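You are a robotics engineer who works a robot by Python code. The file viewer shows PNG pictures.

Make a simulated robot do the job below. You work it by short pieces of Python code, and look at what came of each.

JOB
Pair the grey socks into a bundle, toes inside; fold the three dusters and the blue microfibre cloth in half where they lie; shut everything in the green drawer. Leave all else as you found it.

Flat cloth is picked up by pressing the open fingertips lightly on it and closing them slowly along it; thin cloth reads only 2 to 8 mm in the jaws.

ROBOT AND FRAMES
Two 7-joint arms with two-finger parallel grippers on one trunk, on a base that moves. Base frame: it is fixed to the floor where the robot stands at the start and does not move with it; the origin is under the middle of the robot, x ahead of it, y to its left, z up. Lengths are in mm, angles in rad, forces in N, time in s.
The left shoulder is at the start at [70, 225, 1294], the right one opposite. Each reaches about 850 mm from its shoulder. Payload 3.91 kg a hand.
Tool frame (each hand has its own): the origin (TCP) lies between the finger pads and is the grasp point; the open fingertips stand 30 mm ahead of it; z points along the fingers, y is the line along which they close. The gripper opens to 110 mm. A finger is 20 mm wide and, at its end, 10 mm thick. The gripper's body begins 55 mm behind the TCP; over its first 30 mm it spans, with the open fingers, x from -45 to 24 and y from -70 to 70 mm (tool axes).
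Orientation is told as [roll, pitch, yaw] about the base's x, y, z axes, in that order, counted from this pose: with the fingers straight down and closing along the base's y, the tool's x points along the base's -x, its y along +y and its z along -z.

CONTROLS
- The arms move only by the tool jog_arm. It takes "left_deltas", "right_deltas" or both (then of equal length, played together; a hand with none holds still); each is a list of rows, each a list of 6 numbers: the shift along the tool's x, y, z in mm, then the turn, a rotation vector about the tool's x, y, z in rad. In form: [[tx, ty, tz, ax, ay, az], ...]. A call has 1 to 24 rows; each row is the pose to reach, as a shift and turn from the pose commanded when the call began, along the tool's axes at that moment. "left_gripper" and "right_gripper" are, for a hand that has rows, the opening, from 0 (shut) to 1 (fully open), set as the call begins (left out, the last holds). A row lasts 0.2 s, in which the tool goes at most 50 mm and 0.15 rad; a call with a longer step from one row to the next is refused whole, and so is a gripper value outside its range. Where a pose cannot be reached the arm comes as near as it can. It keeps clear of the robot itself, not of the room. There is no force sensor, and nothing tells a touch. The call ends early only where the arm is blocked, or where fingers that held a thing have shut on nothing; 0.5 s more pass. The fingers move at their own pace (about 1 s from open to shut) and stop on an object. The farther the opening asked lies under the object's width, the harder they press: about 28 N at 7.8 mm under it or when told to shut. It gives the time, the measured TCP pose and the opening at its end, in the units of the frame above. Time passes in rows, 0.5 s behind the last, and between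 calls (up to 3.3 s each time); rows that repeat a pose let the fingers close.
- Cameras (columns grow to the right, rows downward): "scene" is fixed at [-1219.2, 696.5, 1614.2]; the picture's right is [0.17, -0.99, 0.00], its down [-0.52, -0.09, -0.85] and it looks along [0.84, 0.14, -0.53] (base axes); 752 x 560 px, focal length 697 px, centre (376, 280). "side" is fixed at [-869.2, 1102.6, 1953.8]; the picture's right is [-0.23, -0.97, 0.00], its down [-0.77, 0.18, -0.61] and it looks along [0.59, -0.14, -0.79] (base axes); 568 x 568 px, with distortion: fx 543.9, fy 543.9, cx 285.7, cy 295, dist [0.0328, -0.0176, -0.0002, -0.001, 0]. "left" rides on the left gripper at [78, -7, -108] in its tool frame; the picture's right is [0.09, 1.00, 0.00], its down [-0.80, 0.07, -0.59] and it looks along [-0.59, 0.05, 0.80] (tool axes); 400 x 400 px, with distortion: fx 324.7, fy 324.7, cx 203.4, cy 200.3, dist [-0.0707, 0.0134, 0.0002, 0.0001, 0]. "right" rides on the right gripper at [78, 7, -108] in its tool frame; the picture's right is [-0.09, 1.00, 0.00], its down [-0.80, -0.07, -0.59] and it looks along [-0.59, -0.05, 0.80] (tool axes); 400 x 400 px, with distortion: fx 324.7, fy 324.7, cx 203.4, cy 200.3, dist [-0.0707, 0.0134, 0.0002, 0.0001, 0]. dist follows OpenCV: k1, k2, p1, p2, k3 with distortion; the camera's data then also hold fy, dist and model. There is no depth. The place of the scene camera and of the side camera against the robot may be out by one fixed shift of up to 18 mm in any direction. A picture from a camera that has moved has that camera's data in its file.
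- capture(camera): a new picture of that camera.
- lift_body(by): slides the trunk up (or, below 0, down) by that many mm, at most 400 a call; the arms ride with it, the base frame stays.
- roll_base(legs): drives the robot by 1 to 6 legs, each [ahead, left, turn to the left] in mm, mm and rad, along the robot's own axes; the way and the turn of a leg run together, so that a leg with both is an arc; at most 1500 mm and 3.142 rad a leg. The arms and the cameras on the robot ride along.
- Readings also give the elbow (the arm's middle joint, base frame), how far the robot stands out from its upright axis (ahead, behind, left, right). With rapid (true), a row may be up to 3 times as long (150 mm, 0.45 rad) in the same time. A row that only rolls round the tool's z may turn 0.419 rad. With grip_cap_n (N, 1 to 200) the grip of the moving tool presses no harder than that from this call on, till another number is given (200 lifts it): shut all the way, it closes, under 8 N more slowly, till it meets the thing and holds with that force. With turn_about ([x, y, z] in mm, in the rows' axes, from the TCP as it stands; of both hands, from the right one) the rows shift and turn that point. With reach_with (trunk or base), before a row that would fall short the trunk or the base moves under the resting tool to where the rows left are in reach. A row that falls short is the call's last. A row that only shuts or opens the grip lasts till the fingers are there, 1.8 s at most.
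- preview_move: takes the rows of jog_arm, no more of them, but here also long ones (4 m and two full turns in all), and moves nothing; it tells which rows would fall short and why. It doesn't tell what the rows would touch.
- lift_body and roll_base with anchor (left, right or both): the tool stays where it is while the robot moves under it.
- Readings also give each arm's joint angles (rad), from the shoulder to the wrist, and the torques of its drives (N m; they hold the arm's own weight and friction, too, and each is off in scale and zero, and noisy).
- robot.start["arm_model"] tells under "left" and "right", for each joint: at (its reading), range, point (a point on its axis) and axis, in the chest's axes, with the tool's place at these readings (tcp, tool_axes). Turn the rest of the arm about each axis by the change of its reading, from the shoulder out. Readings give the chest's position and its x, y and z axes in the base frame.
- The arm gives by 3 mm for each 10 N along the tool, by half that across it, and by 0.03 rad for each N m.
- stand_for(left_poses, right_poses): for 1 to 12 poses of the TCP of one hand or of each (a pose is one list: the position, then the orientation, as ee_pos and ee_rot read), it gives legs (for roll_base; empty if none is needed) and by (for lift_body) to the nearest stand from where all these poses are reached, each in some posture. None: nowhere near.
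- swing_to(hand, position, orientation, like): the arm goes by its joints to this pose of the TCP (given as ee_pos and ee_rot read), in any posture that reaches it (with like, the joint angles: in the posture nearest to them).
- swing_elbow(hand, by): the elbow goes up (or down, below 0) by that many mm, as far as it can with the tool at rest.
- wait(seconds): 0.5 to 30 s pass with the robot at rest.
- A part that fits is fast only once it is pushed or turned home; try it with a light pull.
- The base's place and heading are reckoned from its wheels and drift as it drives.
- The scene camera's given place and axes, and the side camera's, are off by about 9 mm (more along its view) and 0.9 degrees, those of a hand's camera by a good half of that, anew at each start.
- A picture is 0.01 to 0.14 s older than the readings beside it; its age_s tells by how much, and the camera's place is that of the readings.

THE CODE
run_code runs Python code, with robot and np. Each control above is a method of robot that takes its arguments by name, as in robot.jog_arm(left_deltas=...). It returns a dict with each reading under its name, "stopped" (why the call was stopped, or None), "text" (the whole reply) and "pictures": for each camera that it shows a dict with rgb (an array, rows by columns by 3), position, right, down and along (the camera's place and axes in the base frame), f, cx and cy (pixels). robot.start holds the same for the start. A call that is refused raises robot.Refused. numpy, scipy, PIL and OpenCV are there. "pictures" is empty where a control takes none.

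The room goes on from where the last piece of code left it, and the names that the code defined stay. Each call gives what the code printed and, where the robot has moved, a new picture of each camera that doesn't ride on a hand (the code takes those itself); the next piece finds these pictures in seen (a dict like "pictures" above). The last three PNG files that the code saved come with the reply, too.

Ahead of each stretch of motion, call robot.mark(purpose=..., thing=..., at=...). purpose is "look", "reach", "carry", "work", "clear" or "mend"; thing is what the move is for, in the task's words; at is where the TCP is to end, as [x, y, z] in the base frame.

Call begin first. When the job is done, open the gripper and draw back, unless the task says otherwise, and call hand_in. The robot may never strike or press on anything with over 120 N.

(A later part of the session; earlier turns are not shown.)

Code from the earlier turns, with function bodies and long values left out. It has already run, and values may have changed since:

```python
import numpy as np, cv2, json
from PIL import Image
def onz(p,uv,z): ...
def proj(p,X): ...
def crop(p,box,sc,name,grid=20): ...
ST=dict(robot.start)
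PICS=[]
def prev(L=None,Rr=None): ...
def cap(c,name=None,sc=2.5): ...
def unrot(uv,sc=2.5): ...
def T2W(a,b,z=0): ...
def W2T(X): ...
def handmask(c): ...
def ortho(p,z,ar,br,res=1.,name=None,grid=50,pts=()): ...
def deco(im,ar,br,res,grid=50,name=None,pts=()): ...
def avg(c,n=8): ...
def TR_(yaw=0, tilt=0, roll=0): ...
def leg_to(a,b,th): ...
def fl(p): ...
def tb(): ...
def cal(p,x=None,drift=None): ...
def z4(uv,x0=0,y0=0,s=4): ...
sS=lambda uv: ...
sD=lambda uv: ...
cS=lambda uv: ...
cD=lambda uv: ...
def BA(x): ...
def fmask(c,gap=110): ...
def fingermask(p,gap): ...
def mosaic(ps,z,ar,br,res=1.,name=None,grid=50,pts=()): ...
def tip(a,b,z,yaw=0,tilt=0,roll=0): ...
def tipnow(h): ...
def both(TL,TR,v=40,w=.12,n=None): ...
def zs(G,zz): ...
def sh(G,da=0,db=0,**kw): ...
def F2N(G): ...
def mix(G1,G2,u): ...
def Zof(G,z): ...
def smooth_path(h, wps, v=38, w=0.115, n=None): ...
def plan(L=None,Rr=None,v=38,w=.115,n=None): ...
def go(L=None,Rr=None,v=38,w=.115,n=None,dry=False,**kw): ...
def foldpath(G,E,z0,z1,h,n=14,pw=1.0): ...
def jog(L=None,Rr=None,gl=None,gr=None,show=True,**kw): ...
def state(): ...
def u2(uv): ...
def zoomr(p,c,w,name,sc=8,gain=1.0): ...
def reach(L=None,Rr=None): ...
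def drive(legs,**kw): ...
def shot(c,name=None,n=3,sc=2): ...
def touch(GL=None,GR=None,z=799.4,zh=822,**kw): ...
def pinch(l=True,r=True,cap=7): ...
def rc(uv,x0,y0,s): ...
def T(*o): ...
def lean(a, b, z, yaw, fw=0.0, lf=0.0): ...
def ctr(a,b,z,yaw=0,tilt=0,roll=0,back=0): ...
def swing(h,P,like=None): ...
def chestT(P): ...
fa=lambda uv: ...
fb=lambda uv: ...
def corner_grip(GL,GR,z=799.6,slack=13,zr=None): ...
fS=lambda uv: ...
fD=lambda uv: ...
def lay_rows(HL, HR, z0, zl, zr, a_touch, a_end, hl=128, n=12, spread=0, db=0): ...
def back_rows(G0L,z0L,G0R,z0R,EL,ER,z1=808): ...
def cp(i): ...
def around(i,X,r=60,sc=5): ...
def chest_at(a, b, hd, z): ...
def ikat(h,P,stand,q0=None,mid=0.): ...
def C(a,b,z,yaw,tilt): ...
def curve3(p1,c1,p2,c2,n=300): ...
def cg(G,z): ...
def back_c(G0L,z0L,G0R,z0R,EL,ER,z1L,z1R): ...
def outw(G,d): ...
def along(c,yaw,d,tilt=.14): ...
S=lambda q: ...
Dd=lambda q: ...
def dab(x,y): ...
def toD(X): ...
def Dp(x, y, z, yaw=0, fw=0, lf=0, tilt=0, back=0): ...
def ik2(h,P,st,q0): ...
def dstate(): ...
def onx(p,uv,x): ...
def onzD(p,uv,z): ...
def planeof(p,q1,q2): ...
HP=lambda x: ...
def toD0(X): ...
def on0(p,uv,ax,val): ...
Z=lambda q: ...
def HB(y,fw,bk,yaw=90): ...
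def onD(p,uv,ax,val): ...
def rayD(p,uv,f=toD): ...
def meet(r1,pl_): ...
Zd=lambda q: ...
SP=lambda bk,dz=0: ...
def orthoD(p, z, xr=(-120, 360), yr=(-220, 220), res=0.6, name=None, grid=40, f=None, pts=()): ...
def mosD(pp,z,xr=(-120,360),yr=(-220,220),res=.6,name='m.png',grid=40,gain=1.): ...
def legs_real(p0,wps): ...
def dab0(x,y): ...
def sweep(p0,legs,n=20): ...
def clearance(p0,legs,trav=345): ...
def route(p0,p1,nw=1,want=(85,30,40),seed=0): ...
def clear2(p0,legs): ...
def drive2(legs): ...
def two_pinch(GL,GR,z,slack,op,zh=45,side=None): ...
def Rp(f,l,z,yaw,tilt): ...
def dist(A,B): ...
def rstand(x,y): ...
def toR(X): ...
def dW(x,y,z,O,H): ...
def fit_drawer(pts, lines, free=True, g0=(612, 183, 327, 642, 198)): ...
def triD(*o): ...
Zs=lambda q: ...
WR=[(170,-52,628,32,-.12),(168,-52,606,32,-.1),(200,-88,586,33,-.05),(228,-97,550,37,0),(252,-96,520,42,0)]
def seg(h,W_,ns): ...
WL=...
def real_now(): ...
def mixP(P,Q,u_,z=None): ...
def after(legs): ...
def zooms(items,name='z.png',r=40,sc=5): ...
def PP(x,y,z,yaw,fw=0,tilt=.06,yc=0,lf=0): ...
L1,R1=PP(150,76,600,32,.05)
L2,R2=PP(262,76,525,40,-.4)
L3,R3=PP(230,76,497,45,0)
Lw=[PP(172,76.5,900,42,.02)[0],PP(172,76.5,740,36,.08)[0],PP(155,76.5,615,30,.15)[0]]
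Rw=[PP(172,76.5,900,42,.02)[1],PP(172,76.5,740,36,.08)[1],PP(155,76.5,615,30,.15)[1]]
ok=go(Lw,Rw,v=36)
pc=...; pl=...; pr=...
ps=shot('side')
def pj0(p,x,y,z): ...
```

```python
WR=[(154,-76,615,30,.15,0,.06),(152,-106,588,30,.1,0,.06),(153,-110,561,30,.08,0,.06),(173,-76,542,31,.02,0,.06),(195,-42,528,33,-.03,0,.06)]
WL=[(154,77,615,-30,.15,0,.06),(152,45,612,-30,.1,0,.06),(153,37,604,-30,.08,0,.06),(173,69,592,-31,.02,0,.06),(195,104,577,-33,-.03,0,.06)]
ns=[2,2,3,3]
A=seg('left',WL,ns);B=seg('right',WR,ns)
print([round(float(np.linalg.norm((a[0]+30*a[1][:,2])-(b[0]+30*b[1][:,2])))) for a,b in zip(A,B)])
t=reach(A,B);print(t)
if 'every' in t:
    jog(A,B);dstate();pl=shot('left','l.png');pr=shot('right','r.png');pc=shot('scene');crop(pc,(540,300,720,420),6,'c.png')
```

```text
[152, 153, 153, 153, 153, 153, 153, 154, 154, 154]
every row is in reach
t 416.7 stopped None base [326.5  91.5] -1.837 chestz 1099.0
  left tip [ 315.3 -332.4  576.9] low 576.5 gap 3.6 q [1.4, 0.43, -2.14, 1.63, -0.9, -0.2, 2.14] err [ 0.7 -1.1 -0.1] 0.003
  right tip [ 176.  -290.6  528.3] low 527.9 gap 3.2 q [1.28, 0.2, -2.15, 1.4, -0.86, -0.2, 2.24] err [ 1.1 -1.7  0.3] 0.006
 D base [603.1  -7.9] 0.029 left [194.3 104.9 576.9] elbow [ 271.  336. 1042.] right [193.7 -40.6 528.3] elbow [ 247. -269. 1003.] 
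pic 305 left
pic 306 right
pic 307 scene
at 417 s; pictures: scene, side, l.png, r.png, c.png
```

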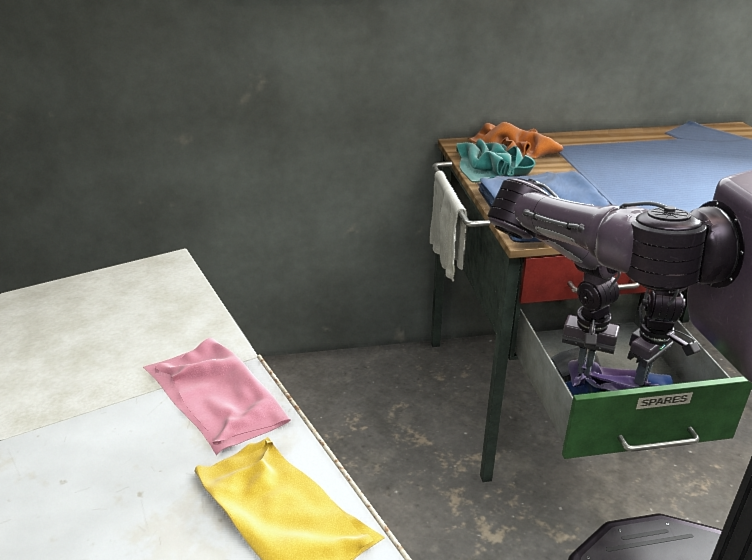

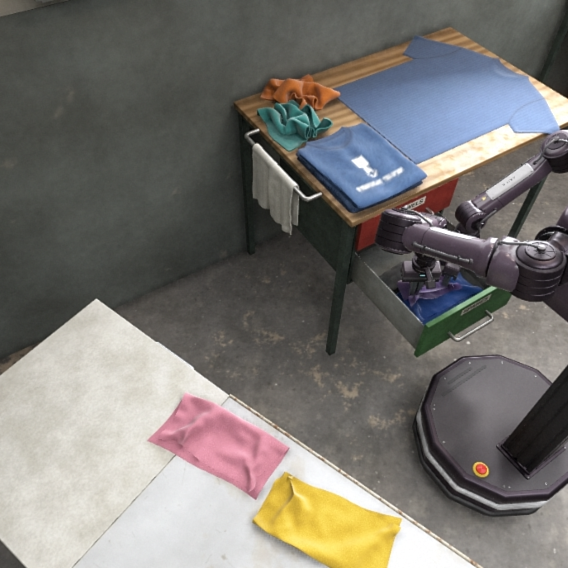

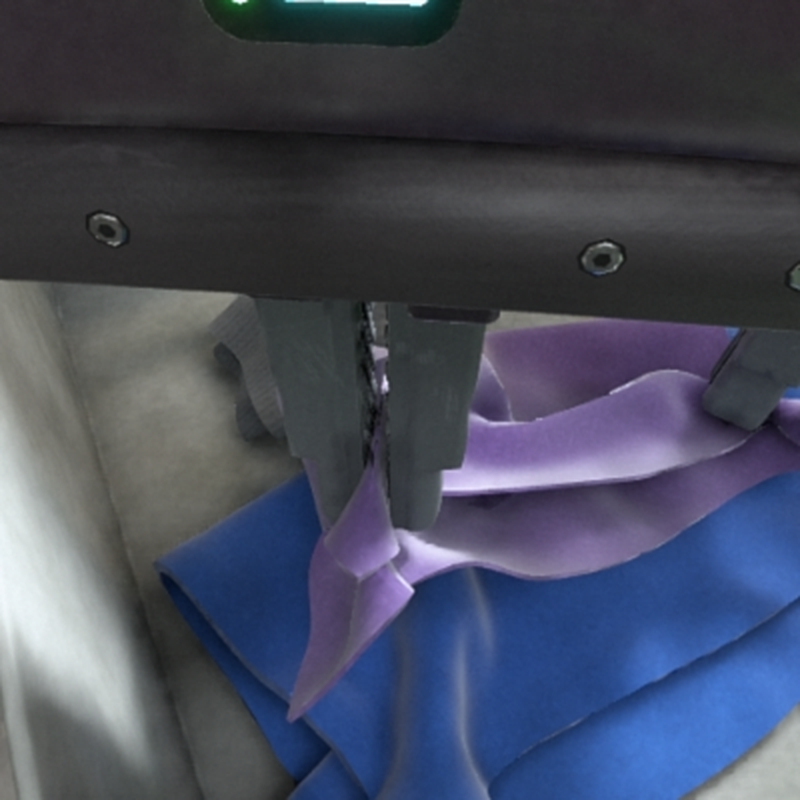

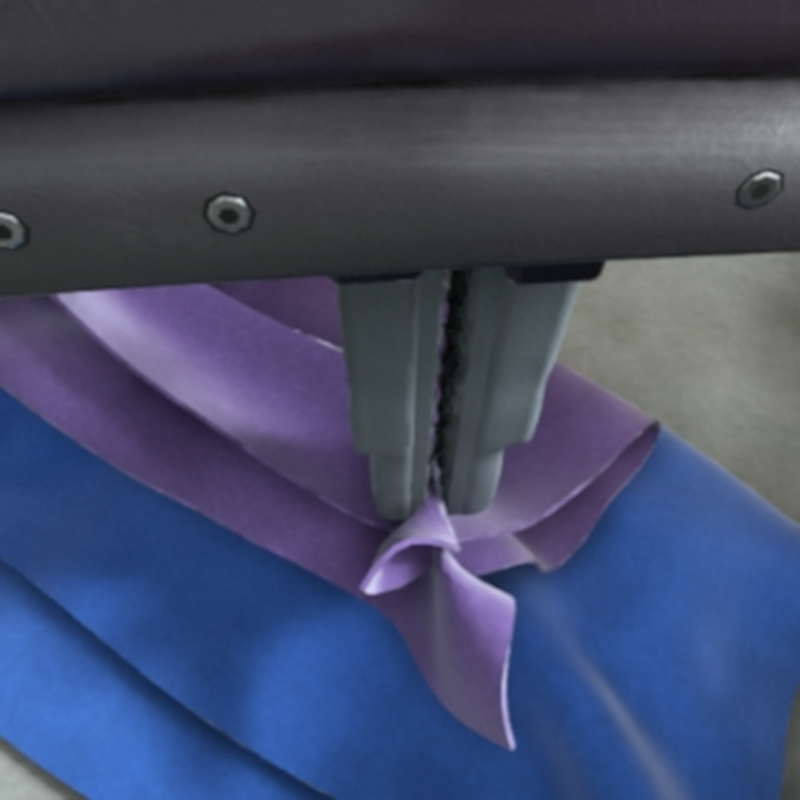

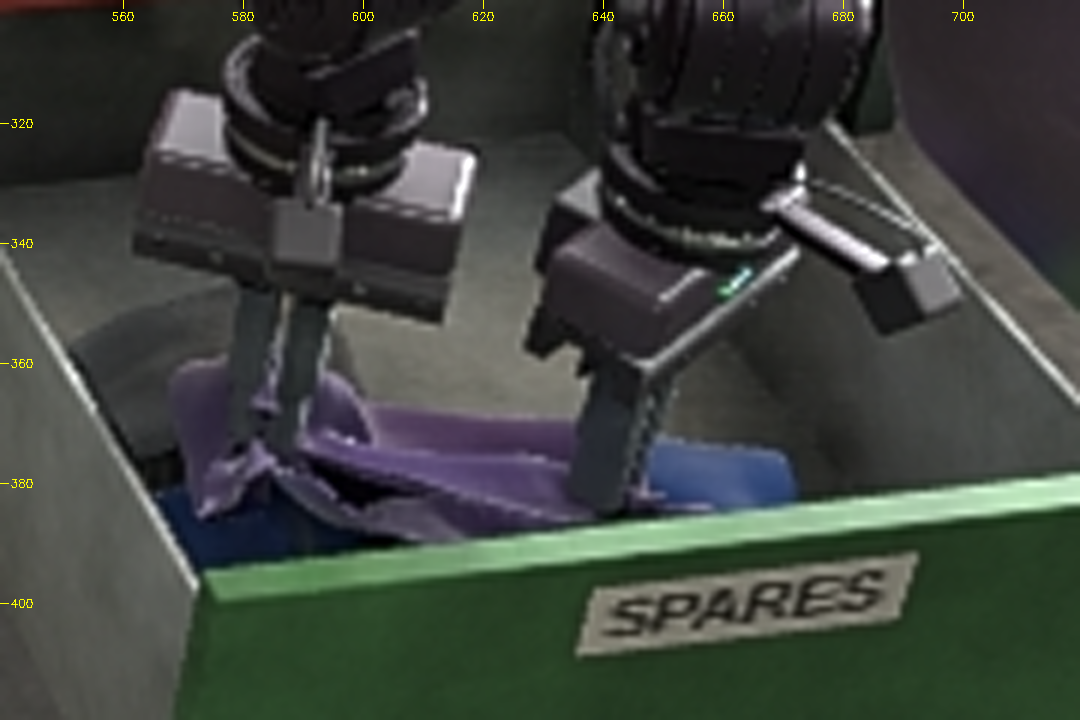

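```python
WR=[(195,-42,528,33,-.03,0,.06),(198,-37,526,33,-.04,0,.06),(219,-64,523,35,-.12,0,.06),(242,-81,522,38,-.22,0,.06),(264,-84,521,41,-.3,0,.06)]
WL=[(195,104,577,-33,-.03,0,.06),(198,112,560,-33,-.04,0,.06),(219,88,539,-35,-.12,0,.06),(242,72,526,-38,-.22,0,.06),(264,69,521,-41,-.3,0,.06)]
ns=[2,2,2,2]
A=seg('left',WL,ns);B=seg('right',WR,ns)
print([round(float(np.linalg.norm((a[0]+30*a[1][:,2])-(b[0]+30*b[1][:,2])))) for a,b in zip(A,B)])
t=reach(A,B);print(t)
if 'every' in t:
    jog(A,B);dstate();pl=shot('left','l.png');pr=shot('right','r.png');ps=shot('side');crop(ps,(380,240,500,340),8,'s.png',10)
```

```text
[153, 153, 153, 153, 153, 153, 153, 153]
every row is in reach
t 418.9 stopped None base [326.5  91.5] -1.837 chestz 1098.5
  left tip [ 301.7 -255.8  521.4] low 518.4 gap 3.6 q [1.25, 0.25, -2.16, 1.41, -0.92, 0.04, 2.01] err [ 0.4 -0.6  0.4] 0.002
  right tip [ 156.3 -212.   521.4] low 518.4 gap 3.2 q [1.23, 0.32, -2.13, 1.44, -0.93, 0.0, 2.03] err [ 1.5 -1.3  0.4] 0.003
 D base [603.1  -7.9] 0.029 left [263.6  69.6 521.4] elbow [268. 285. 995.] right [263.2 -82.3 521.4] elbow [ 257. -302.  992.] 
pic 308 left
pic 309 right
pic 310 side
at 419 s; pictures: scene, side, l.png, r.png, s.png
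```

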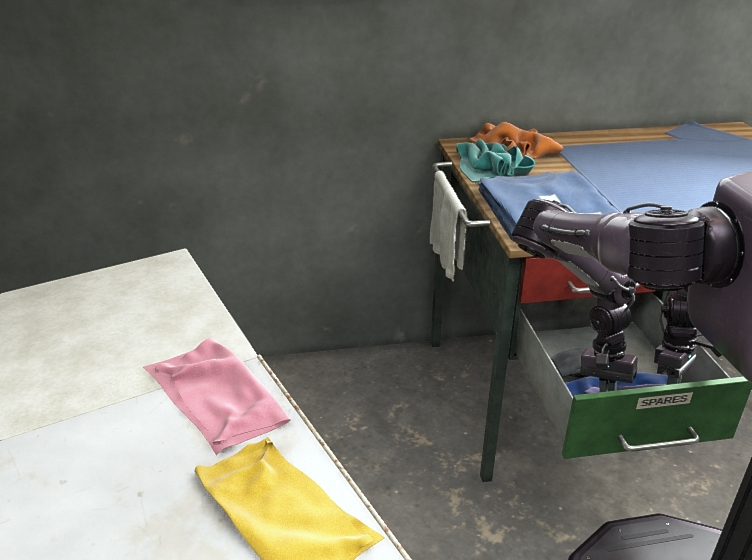

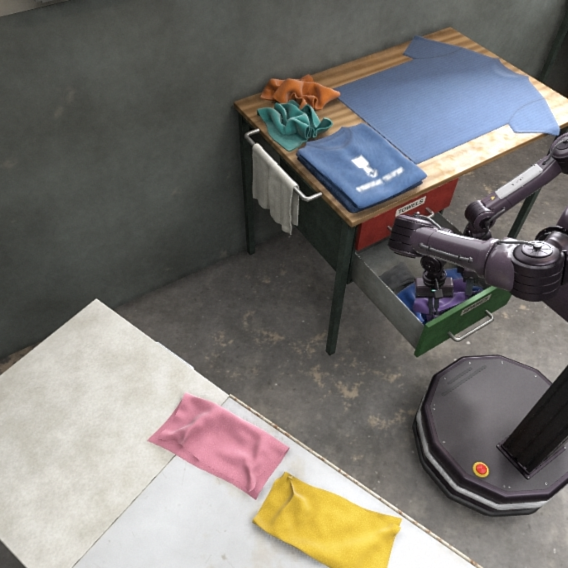

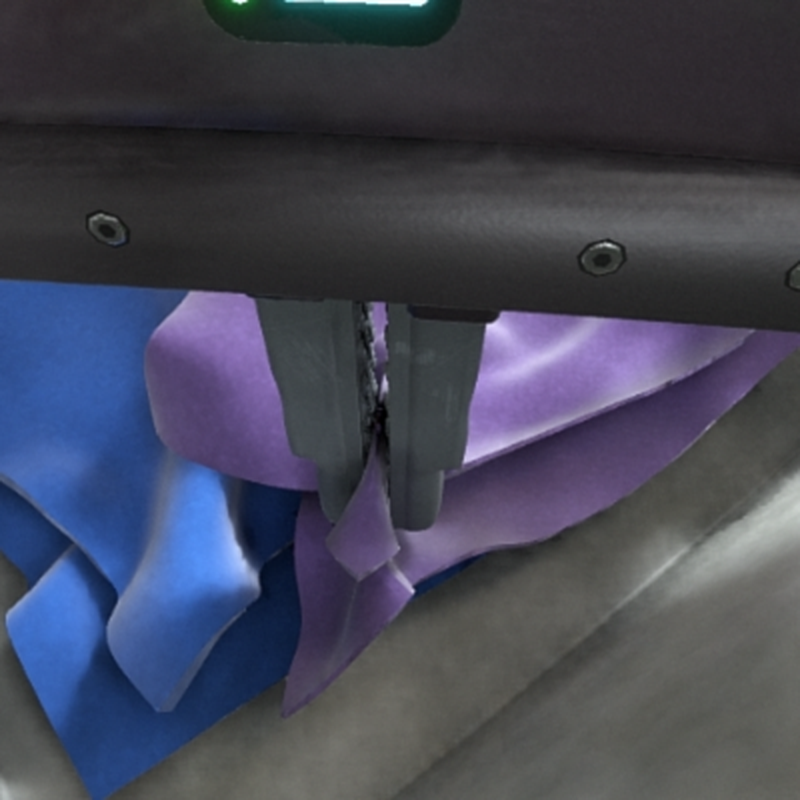

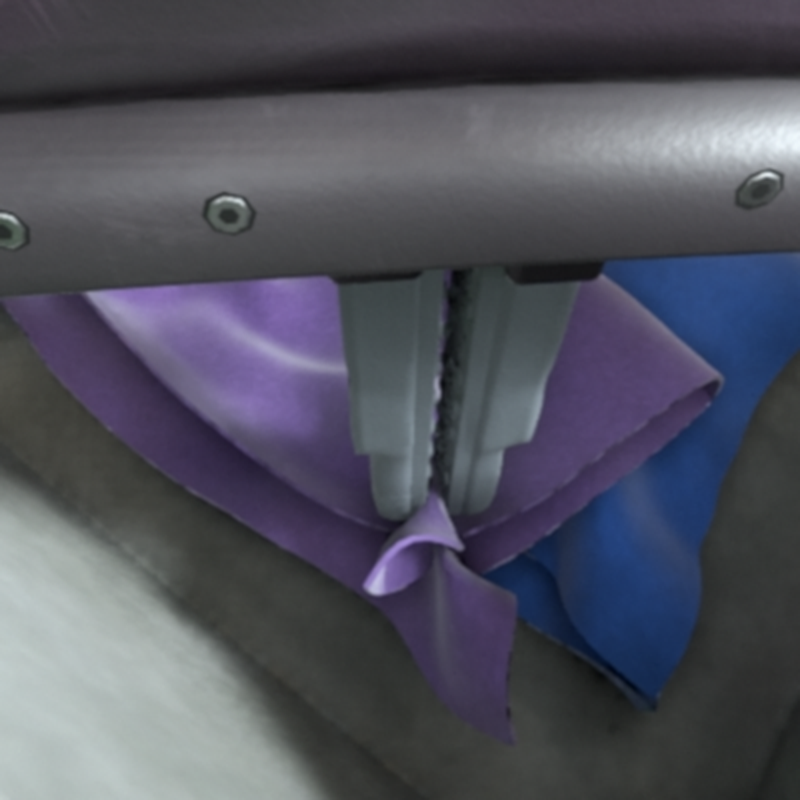

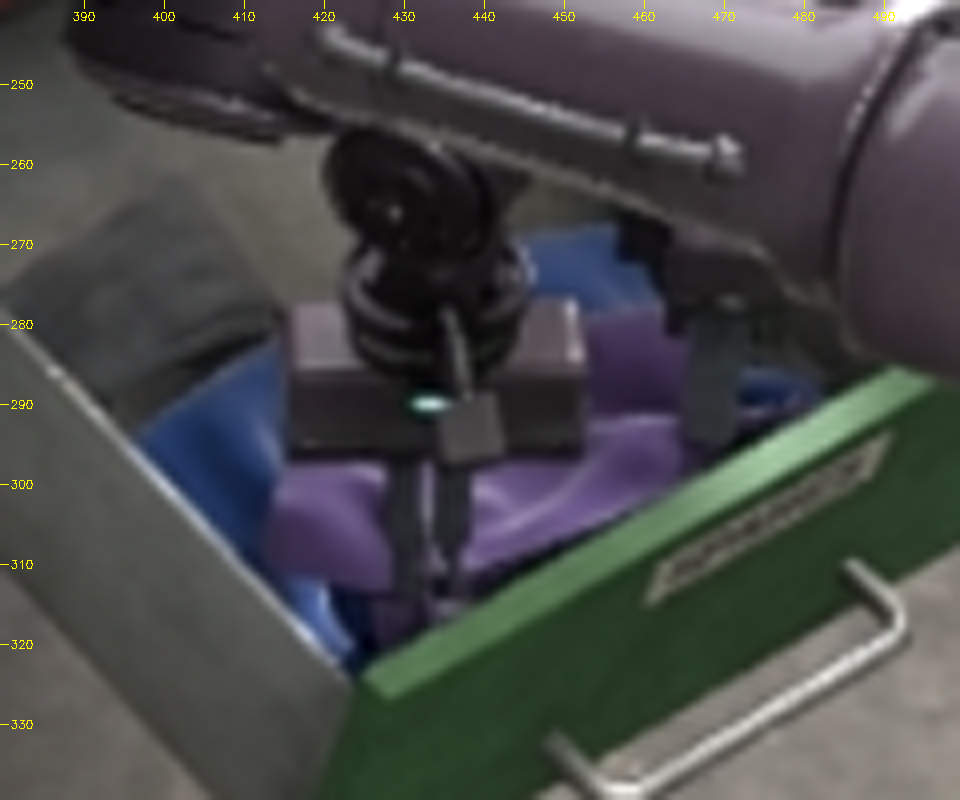

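```python
for uv in[(190,292),(145,350),(160,440),(230,480),(315,492)]: print(uv,onD(pl,u2(uv),2,510),onD(pl,u2(uv),2,495))
print(onD(pr,u2((722,382)),2,492),onD(pr,u2((610,278)),2,492))
mosD([pl,pr],498,xr=(100,340),yr=(-200,200),res=.4,gain=1.3,grid=20)
im=Image.open('l.png').crop((100,260,480,640)).resize((1000,1000),Image.BICUBIC);im.save('z.png')
pc=shot('scene');crop(pc,(550,340,700,420),7,'c.png',10)
```

```text
(190, 292) [185.7  81.1 510. ] [175.8  77.7 495. ]
(145, 350) [197. 100. 510.] [188.1  98.3 495. ]
(160, 440) [222.5 108.  510. ] [216.  107.1 495. ]
(230, 480) [240.7  98.1 510. ] [236.   96.3 495. ]
(315, 492) [254.3  81.5 510. ] [250.9  78.1 495. ]
[ 190.2 -129.   492. ] [173.2 -86.3 492. ]
pic 311 scene
at 419 s; pictures: m.png, z.png, c.png
```

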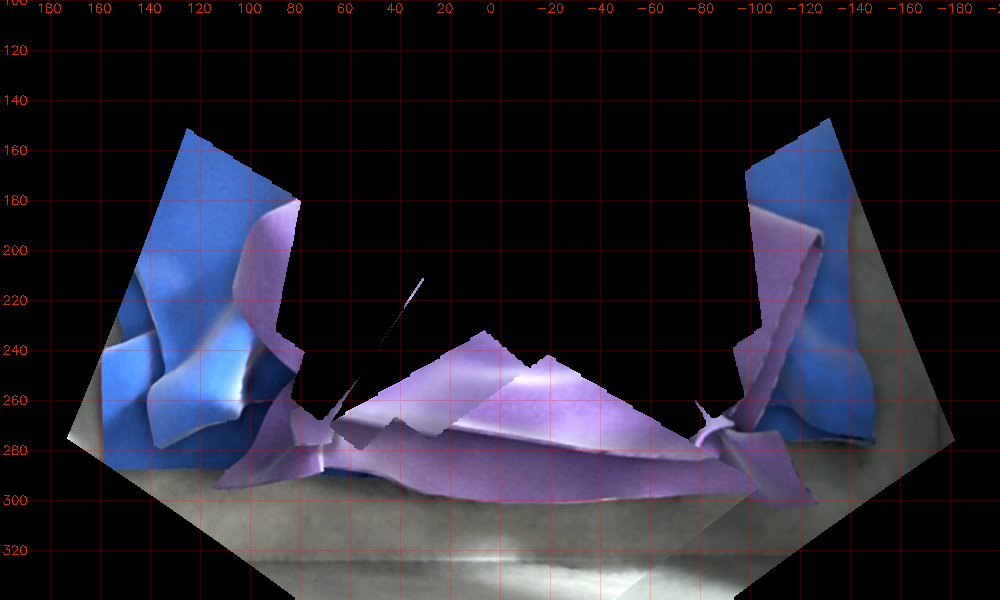

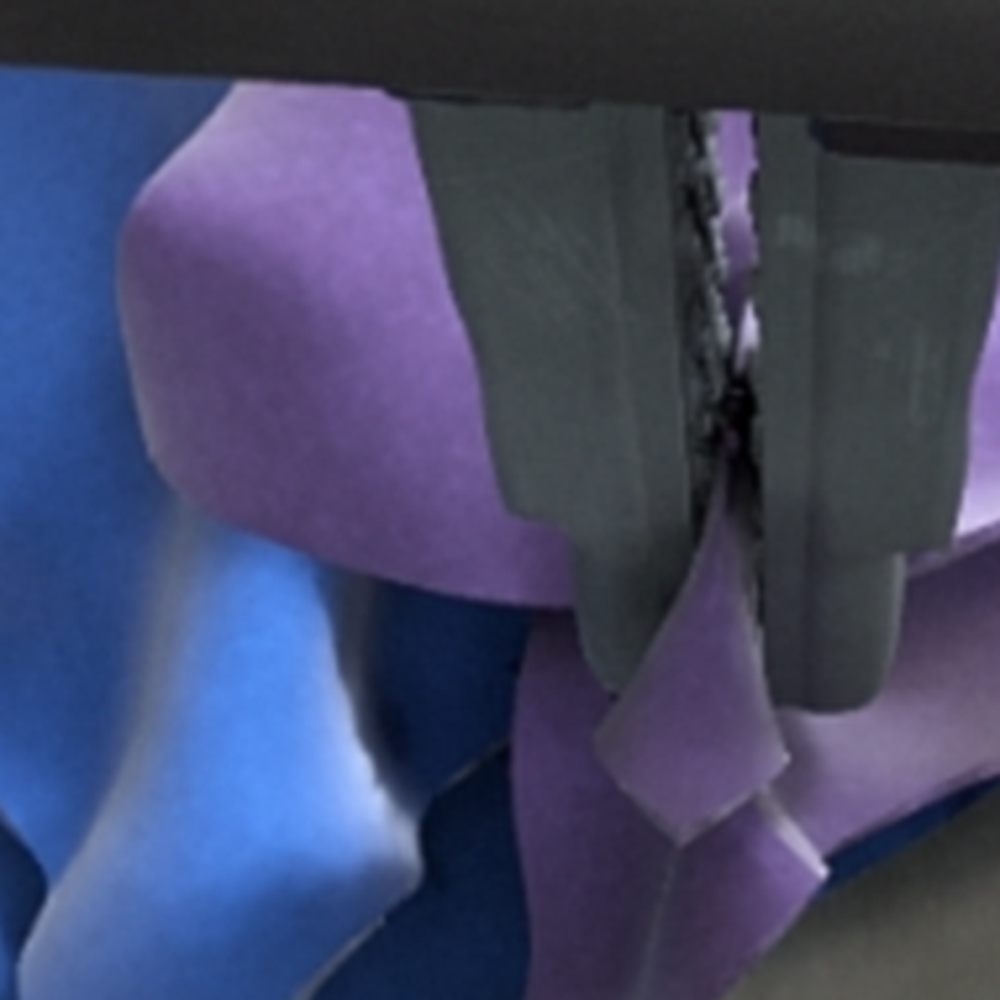

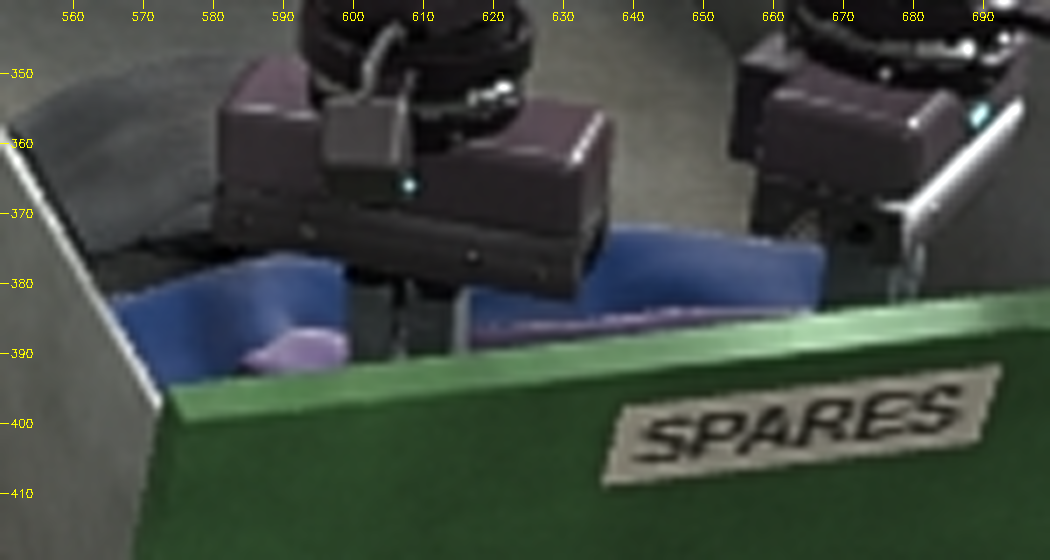

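```python
robot.mark(purpose='mend',thing='purple duster: left end rolled under',at=[float(v) for v in Dp(258,22,524,-41,-.3,-.33,.06)[0]])
WR=[(264,-84,521,41,-.3,0,.06),(264,-88,522,41,-.3,-.03,.06),(264,-104,523,41,-.3,-.11,.06),(262,-109,522,41,-.3,-.15,.06)]
WL=[(264,69,521,-41,-.3,0,.06),(265,61,543,-41,-.3,-.06,.06),(267,32,546,-41,-.3,-.24,.06),(266,18,532,-41,-.3,-.35,.06)]
ns=[2,2,2]
A=seg('left',WL,ns);B=seg('right',WR,ns)
print([round(float(np.linalg.norm((a[0]+30*a[1][:,2])-(b[0]+30*b[1][:,2])))) for a,b in zip(A,B)])
def boxD(P):
    pts=[(x_,y_,z_) for x_ in(-45,24) for y_ in(-70,70) for z_ in(-55,-105)]+[(x_,y_,z_) for x_ in(65,92) for y_ in(-22,22) for z_ in(-97,-125)]
    return np.array([toD(P[0]+P[1]@np.array(p,float)) for p in pts])
def wallgap(rows):
    g=[999,999]
    for P in rows:
        Q=boxD(P)
        for q in Q:
            g[0]=min(g[0],max(181-abs(q[1]),q[2]-605));g[1]=min(g[1],max(327-q[0],q[2]-640))
    return np.round(g)
print(wallgap(A),wallgap(B))
t=reach(A,B);print(t)
if 'every' in t and min(*wallgap(A),*wallgap(B))>7:
    jog(A,B);dstate();pl=shot('left','l.png');pr=shot('right','r.png');ps=shot('side');crop(ps,(380,240,500,340),8,'s.png',10)
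```

```text
[151, 150, 144, 138, 133, 127]
[39. 11.] [12. 23.]
every row is in reach
t 420.7 stopped None base [326.5  91.5] -1.837 chestz 1099.1
  left tip [ 253.3 -239.9  532.1] low 528.4 gap 3.6 q [1.19, 0.39, -2.1, 1.47, -0.67, 0.14, 1.84] err [ 0.3 -1.4  0.1] 0.002
  right tip [ 130.9 -207.   522.2] low 519.1 gap 3.2 q [1.24, 0.26, -2.16, 1.4, -1.05, -0.01, 2.09] err [ 0.6 -1.7  0.2] 0.004
 D base [603.1  -7.9] 0.029 left [264.7  18.6 532.1] elbow [284. 324. 986.] right [ 260.5 -108.1  522.2] elbow [ 253. -285.  994.] 
pic 312 left
pic 313 right
pic 314 side
at 421 s; pictures: scene, side, l.png, r.png, s.png
```

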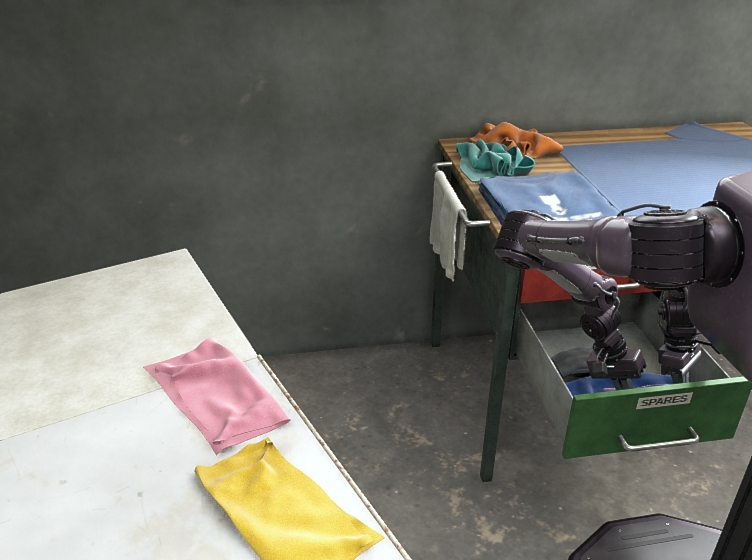

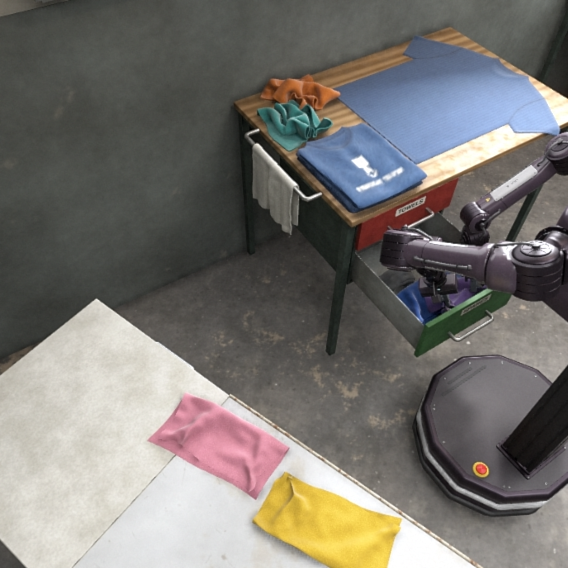

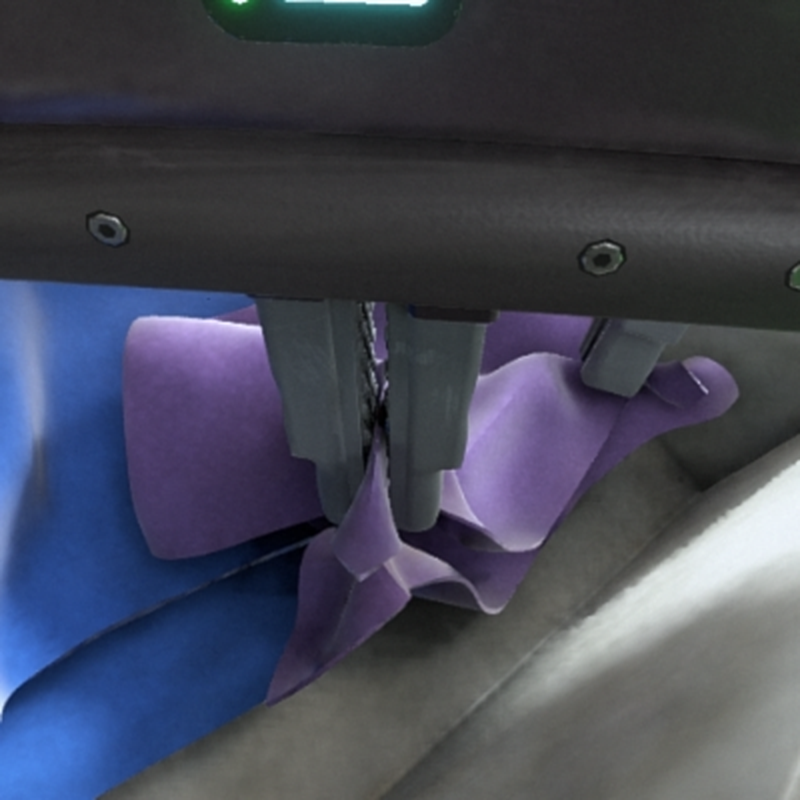

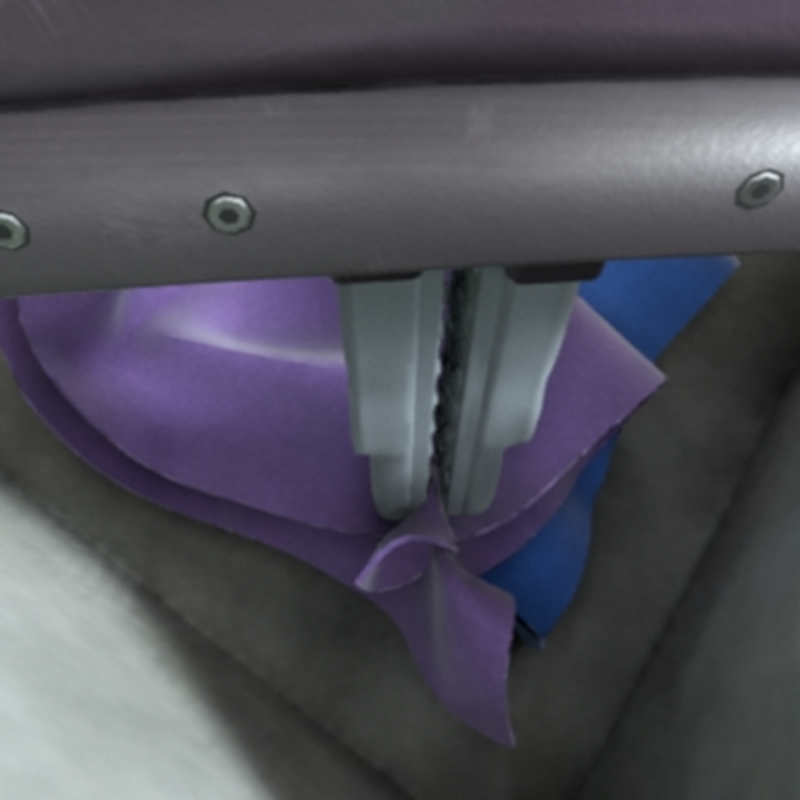

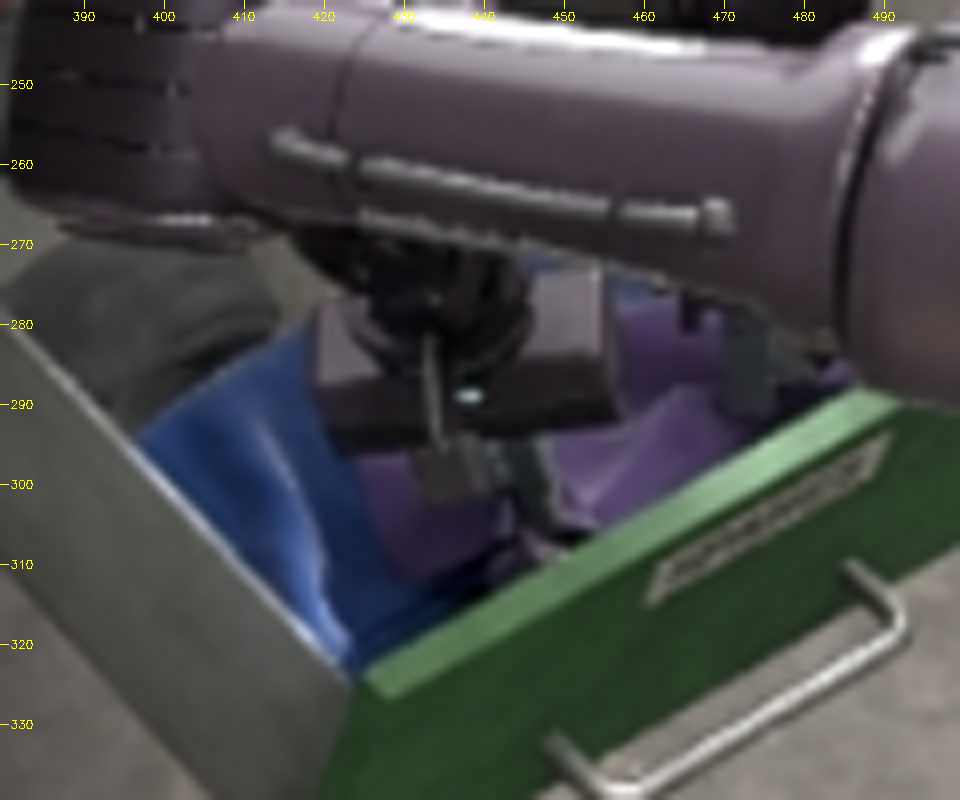

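```python
p0=cp(289)
def tipof(p): return np.array(p['tcp'])+30*np.array(p['Rt'])[:,2]
E=onz(p0,u2((128,415)),807);print('table: left end to grip',np.linalg.norm(E-tipof(p0)).round(1))
E2=onz(p0,u2((315,478)),804);print(' top edge leaves finger',np.linalg.norm(E-E2).round(1),np.linalg.norm(E2-tipof(p0)).round(1))
p1=cp(290);E=onz(p1,u2((752,412)),806);print('table: right end to grip',np.linalg.norm(E-tipof(p1)).round(1))
G=toD(tipof(pl))
for z in(485,495,505,515):
    a=onD(pl,u2((155,556)),2,z);b=onD(pl,u2((132,322)),2,z);print(z,a,b,np.linalg.norm(a-G).round(0),np.linalg.norm(b-G).round(0))
print(triD((pl,u2((155,556))),(ps,(430,312))), triD((pl,u2((128,330))),(ps,(424,297))))
ps4=cp(304)
for z in(520,540,560): print(z,on0(ps4,(408,279),2,z))
print(triD((ps4,(399,262)),(cp(303),(576,336))))
im=np.array(Image.open('l.png').crop((100,280,560,740)).resize((1000,1000),Image.BICUBIC)).astype(float);Image.fromarray((255*(im/255)**.55).astype(np.uint8)).save('z.png')
```

```text
table: left end to grip 69.7
 top edge leaves finger 53.1 17.0
table: right end to grip 88.0
485 [244.7  58.  485. ] [170.   29.5 485. ] 65.0 106.0
495 [247.5  61.3 495. ] [177.2  34.5 495. ] 59.0 96.0
505 [250.3  64.6 505. ] [184.4  39.5 505. ] 55.0 87.0
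515 [253.1  68.  515. ] [191.6  44.5 515. ] 54.0 79.0
(array([244.,  60., 489.]), [1.4, 1.4]) (array([193.,  47., 510.]), [2.8, 2.8])
520 [113.   50.9 520. ]
540 [123.4  64.7 540. ]
560 [133.9  78.6 560. ]
(array([ 79.,  79., 589.]), [2.0, 2.0])
at 421 s; pictures: z.png
```

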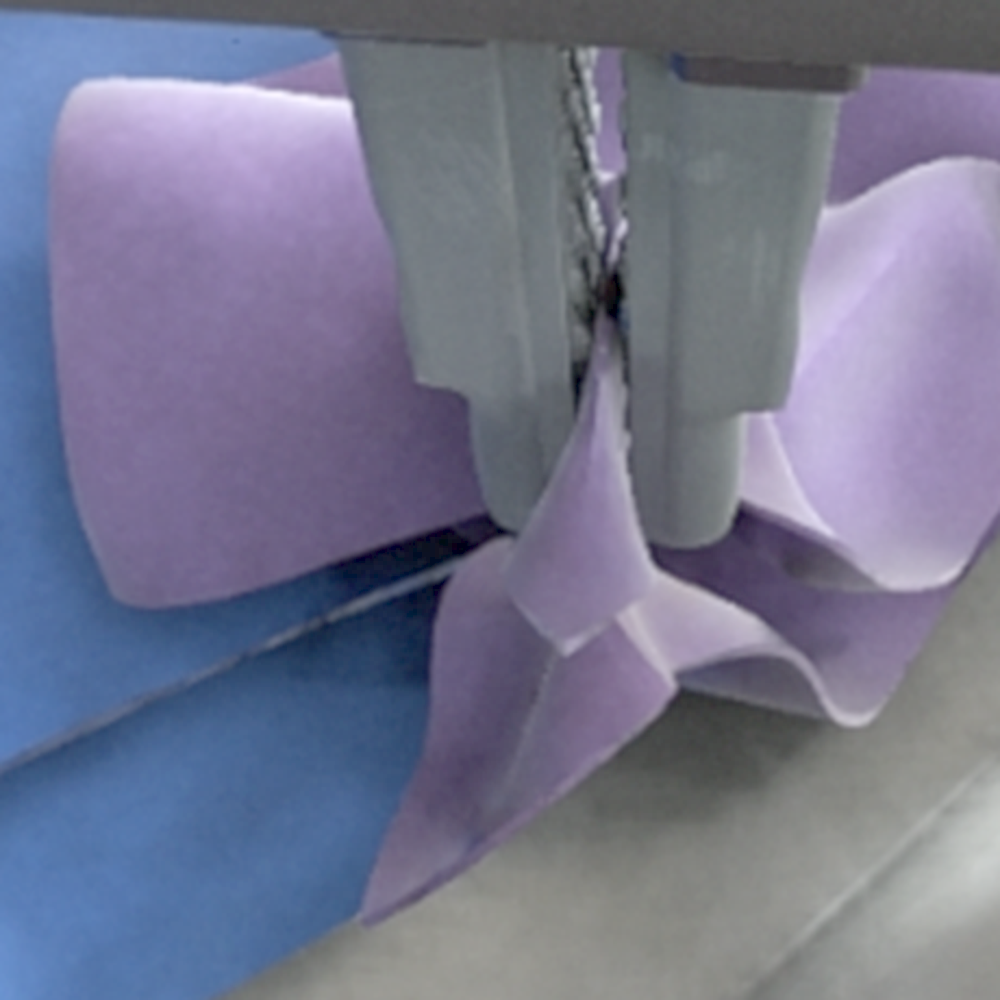

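```python
WL=[(266,18,532,-41,-.3,-.35,.06),(250,45,560,-46,-.2,-.16,.06),(225,70,561,-50,-.12,0,.06),(228,74,545,-52,-.14,0,.06),(248,74,528,-52,-.23,0,.06),(268,72,515,-50,-.33,0,.06)]
WR=[(262,-109,522,41,-.3,-.15,.06),(262,-97,522,42,-.3,-.08,.06),(261,-73,520,43,-.3,0,.06),(261,-73,519,44,-.3,0,.06),(264,-77,517,44,-.31,0,.06),(268,-81,515,44,-.33,0,.06)]
ns=[2,2,1,2,2]
A=seg('left',WL,ns);B=seg('right',WR,ns)
print([round(float(np.linalg.norm((a[0]+30*a[1][:,2])-(b[0]+30*b[1][:,2])))) for a,b in zip(A,B)])
print(wallgap(A),wallgap(B))
t=reach(A,B);print(t)
robot.mark(purpose='mend',thing='purple duster: pleat at its left end',at=[float(v) for v in A[-1][0]])
if 'every' in t and min(*wallgap(A),*wallgap(B))>7:
    jog(A,B);dstate();pl=shot('left','l.png');pr=shot('right','r.png');ps=shot('side');crop(ps,(380,240,500,340),8,'s.png',10)
```

```text
[137, 147, 150, 153, 153, 152, 152, 152, 153]
[39. 18.] [15. 18.]
every row is in reach
t 423.0 stopped None base [326.5  91.5] -1.837 chestz 1099.0
  left tip [ 305.9 -253.5  514.8] low 511.6 gap 3.6 q [1.21, 0.26, -2.13, 1.35, -0.96, 0.06, 1.81] err [ 0.4 -1.1 -0.2] 0.004
  right tip [ 159.7 -209.   515.6] low 512.3 gap 3.2 q [1.21, 0.3, -2.13, 1.4, -0.94, 0.04, 1.96] err [ 0.7 -1.3  0.6] 0.004
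 D base [603.1  -7.9] 0.029 left [267.   72.9 514.8] elbow [272. 285. 985.] right [267.  -79.9 515.6] elbow [ 258. -297.  986.] 
pic 315 left
pic 316 right
pic 317 side
at 423 s; pictures: scene, side, l.png, r.png, s.png
```

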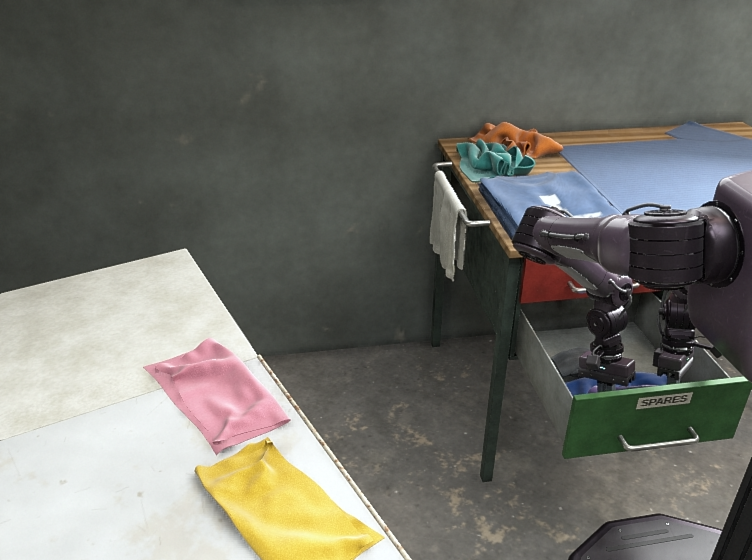

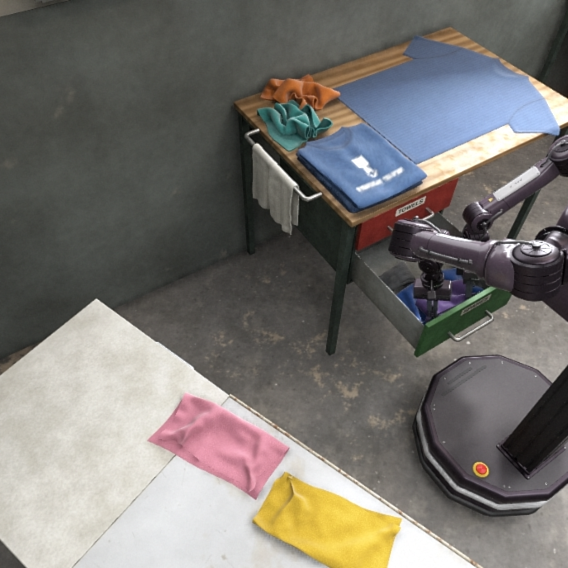

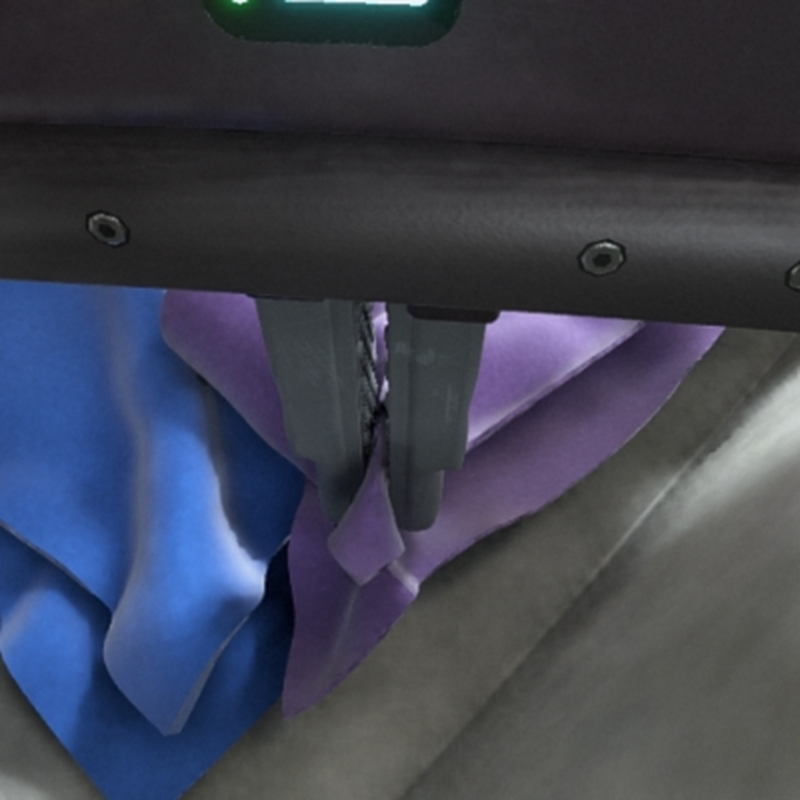

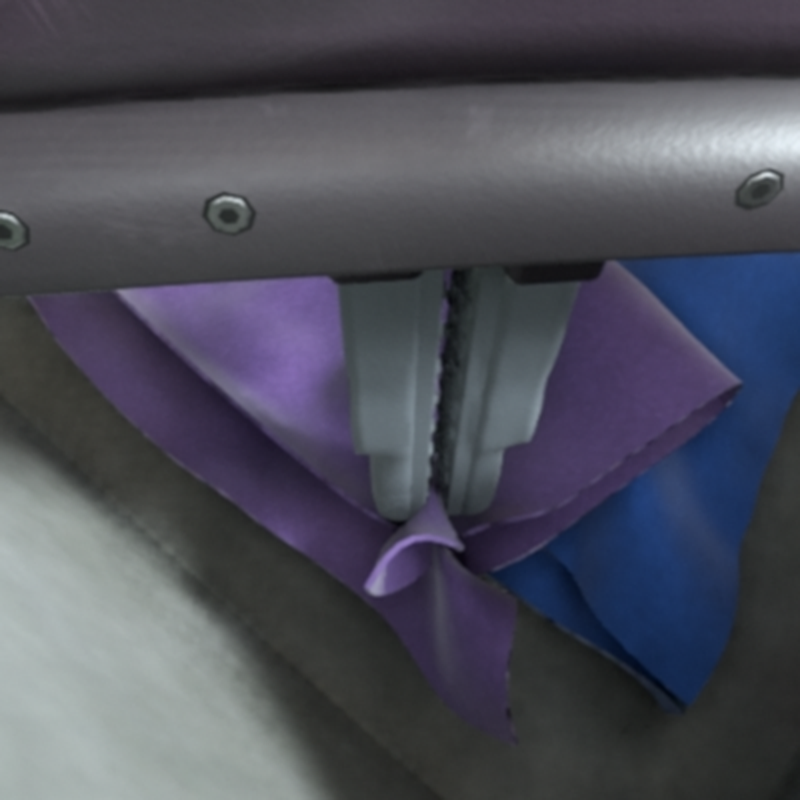

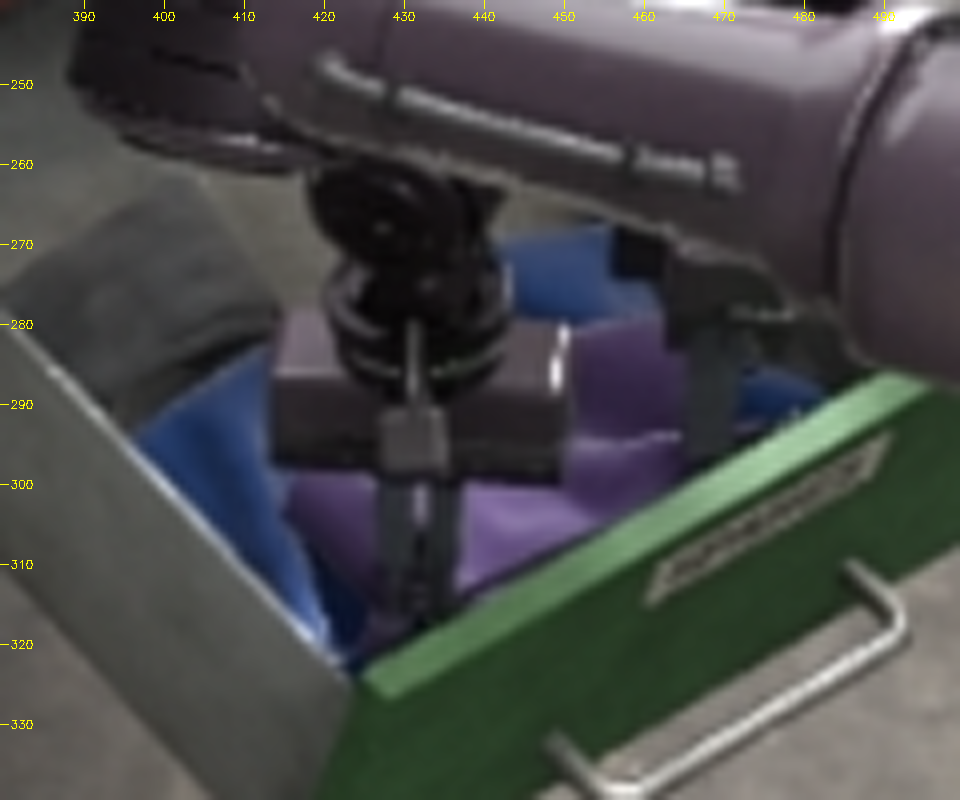

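```python
G=toD(tipof(pl))
for z in(490,500,510):
    a=onD(pl,u2((163,335)),2,z);print(z,a,np.linalg.norm(a-G).round(0))
print(triD((pl,u2((163,335))),(ps,(415,304))), onD(pr,u2((742,383)),2,490))
im=np.array(Image.open('l.png').crop((100,270,420,590)).resize((960,960),Image.BICUBIC)).astype(float);Image.fromarray((255*(im/255)**.55).astype(np.uint8)).save('z.png')
pc=shot('scene');crop(pc,(550,340,700,420),7,'c.png',10)
mosD([pl,pr],495,xr=(100,340),yr=(-200,200),res=.4,gain=1.3,grid=20);
```

```text
490 [191.   83.2 490. ] 81.0
500 [196.4  86.  500. ] 73.0
510 [201.7  88.7 510. ] 67.0
(array([195.,  85., 497.]), [0.2, 0.2]) [ 194.3 -126.8  490. ]
pic 318 scene
at 423 s; pictures: z.png, c.png, m.png
```

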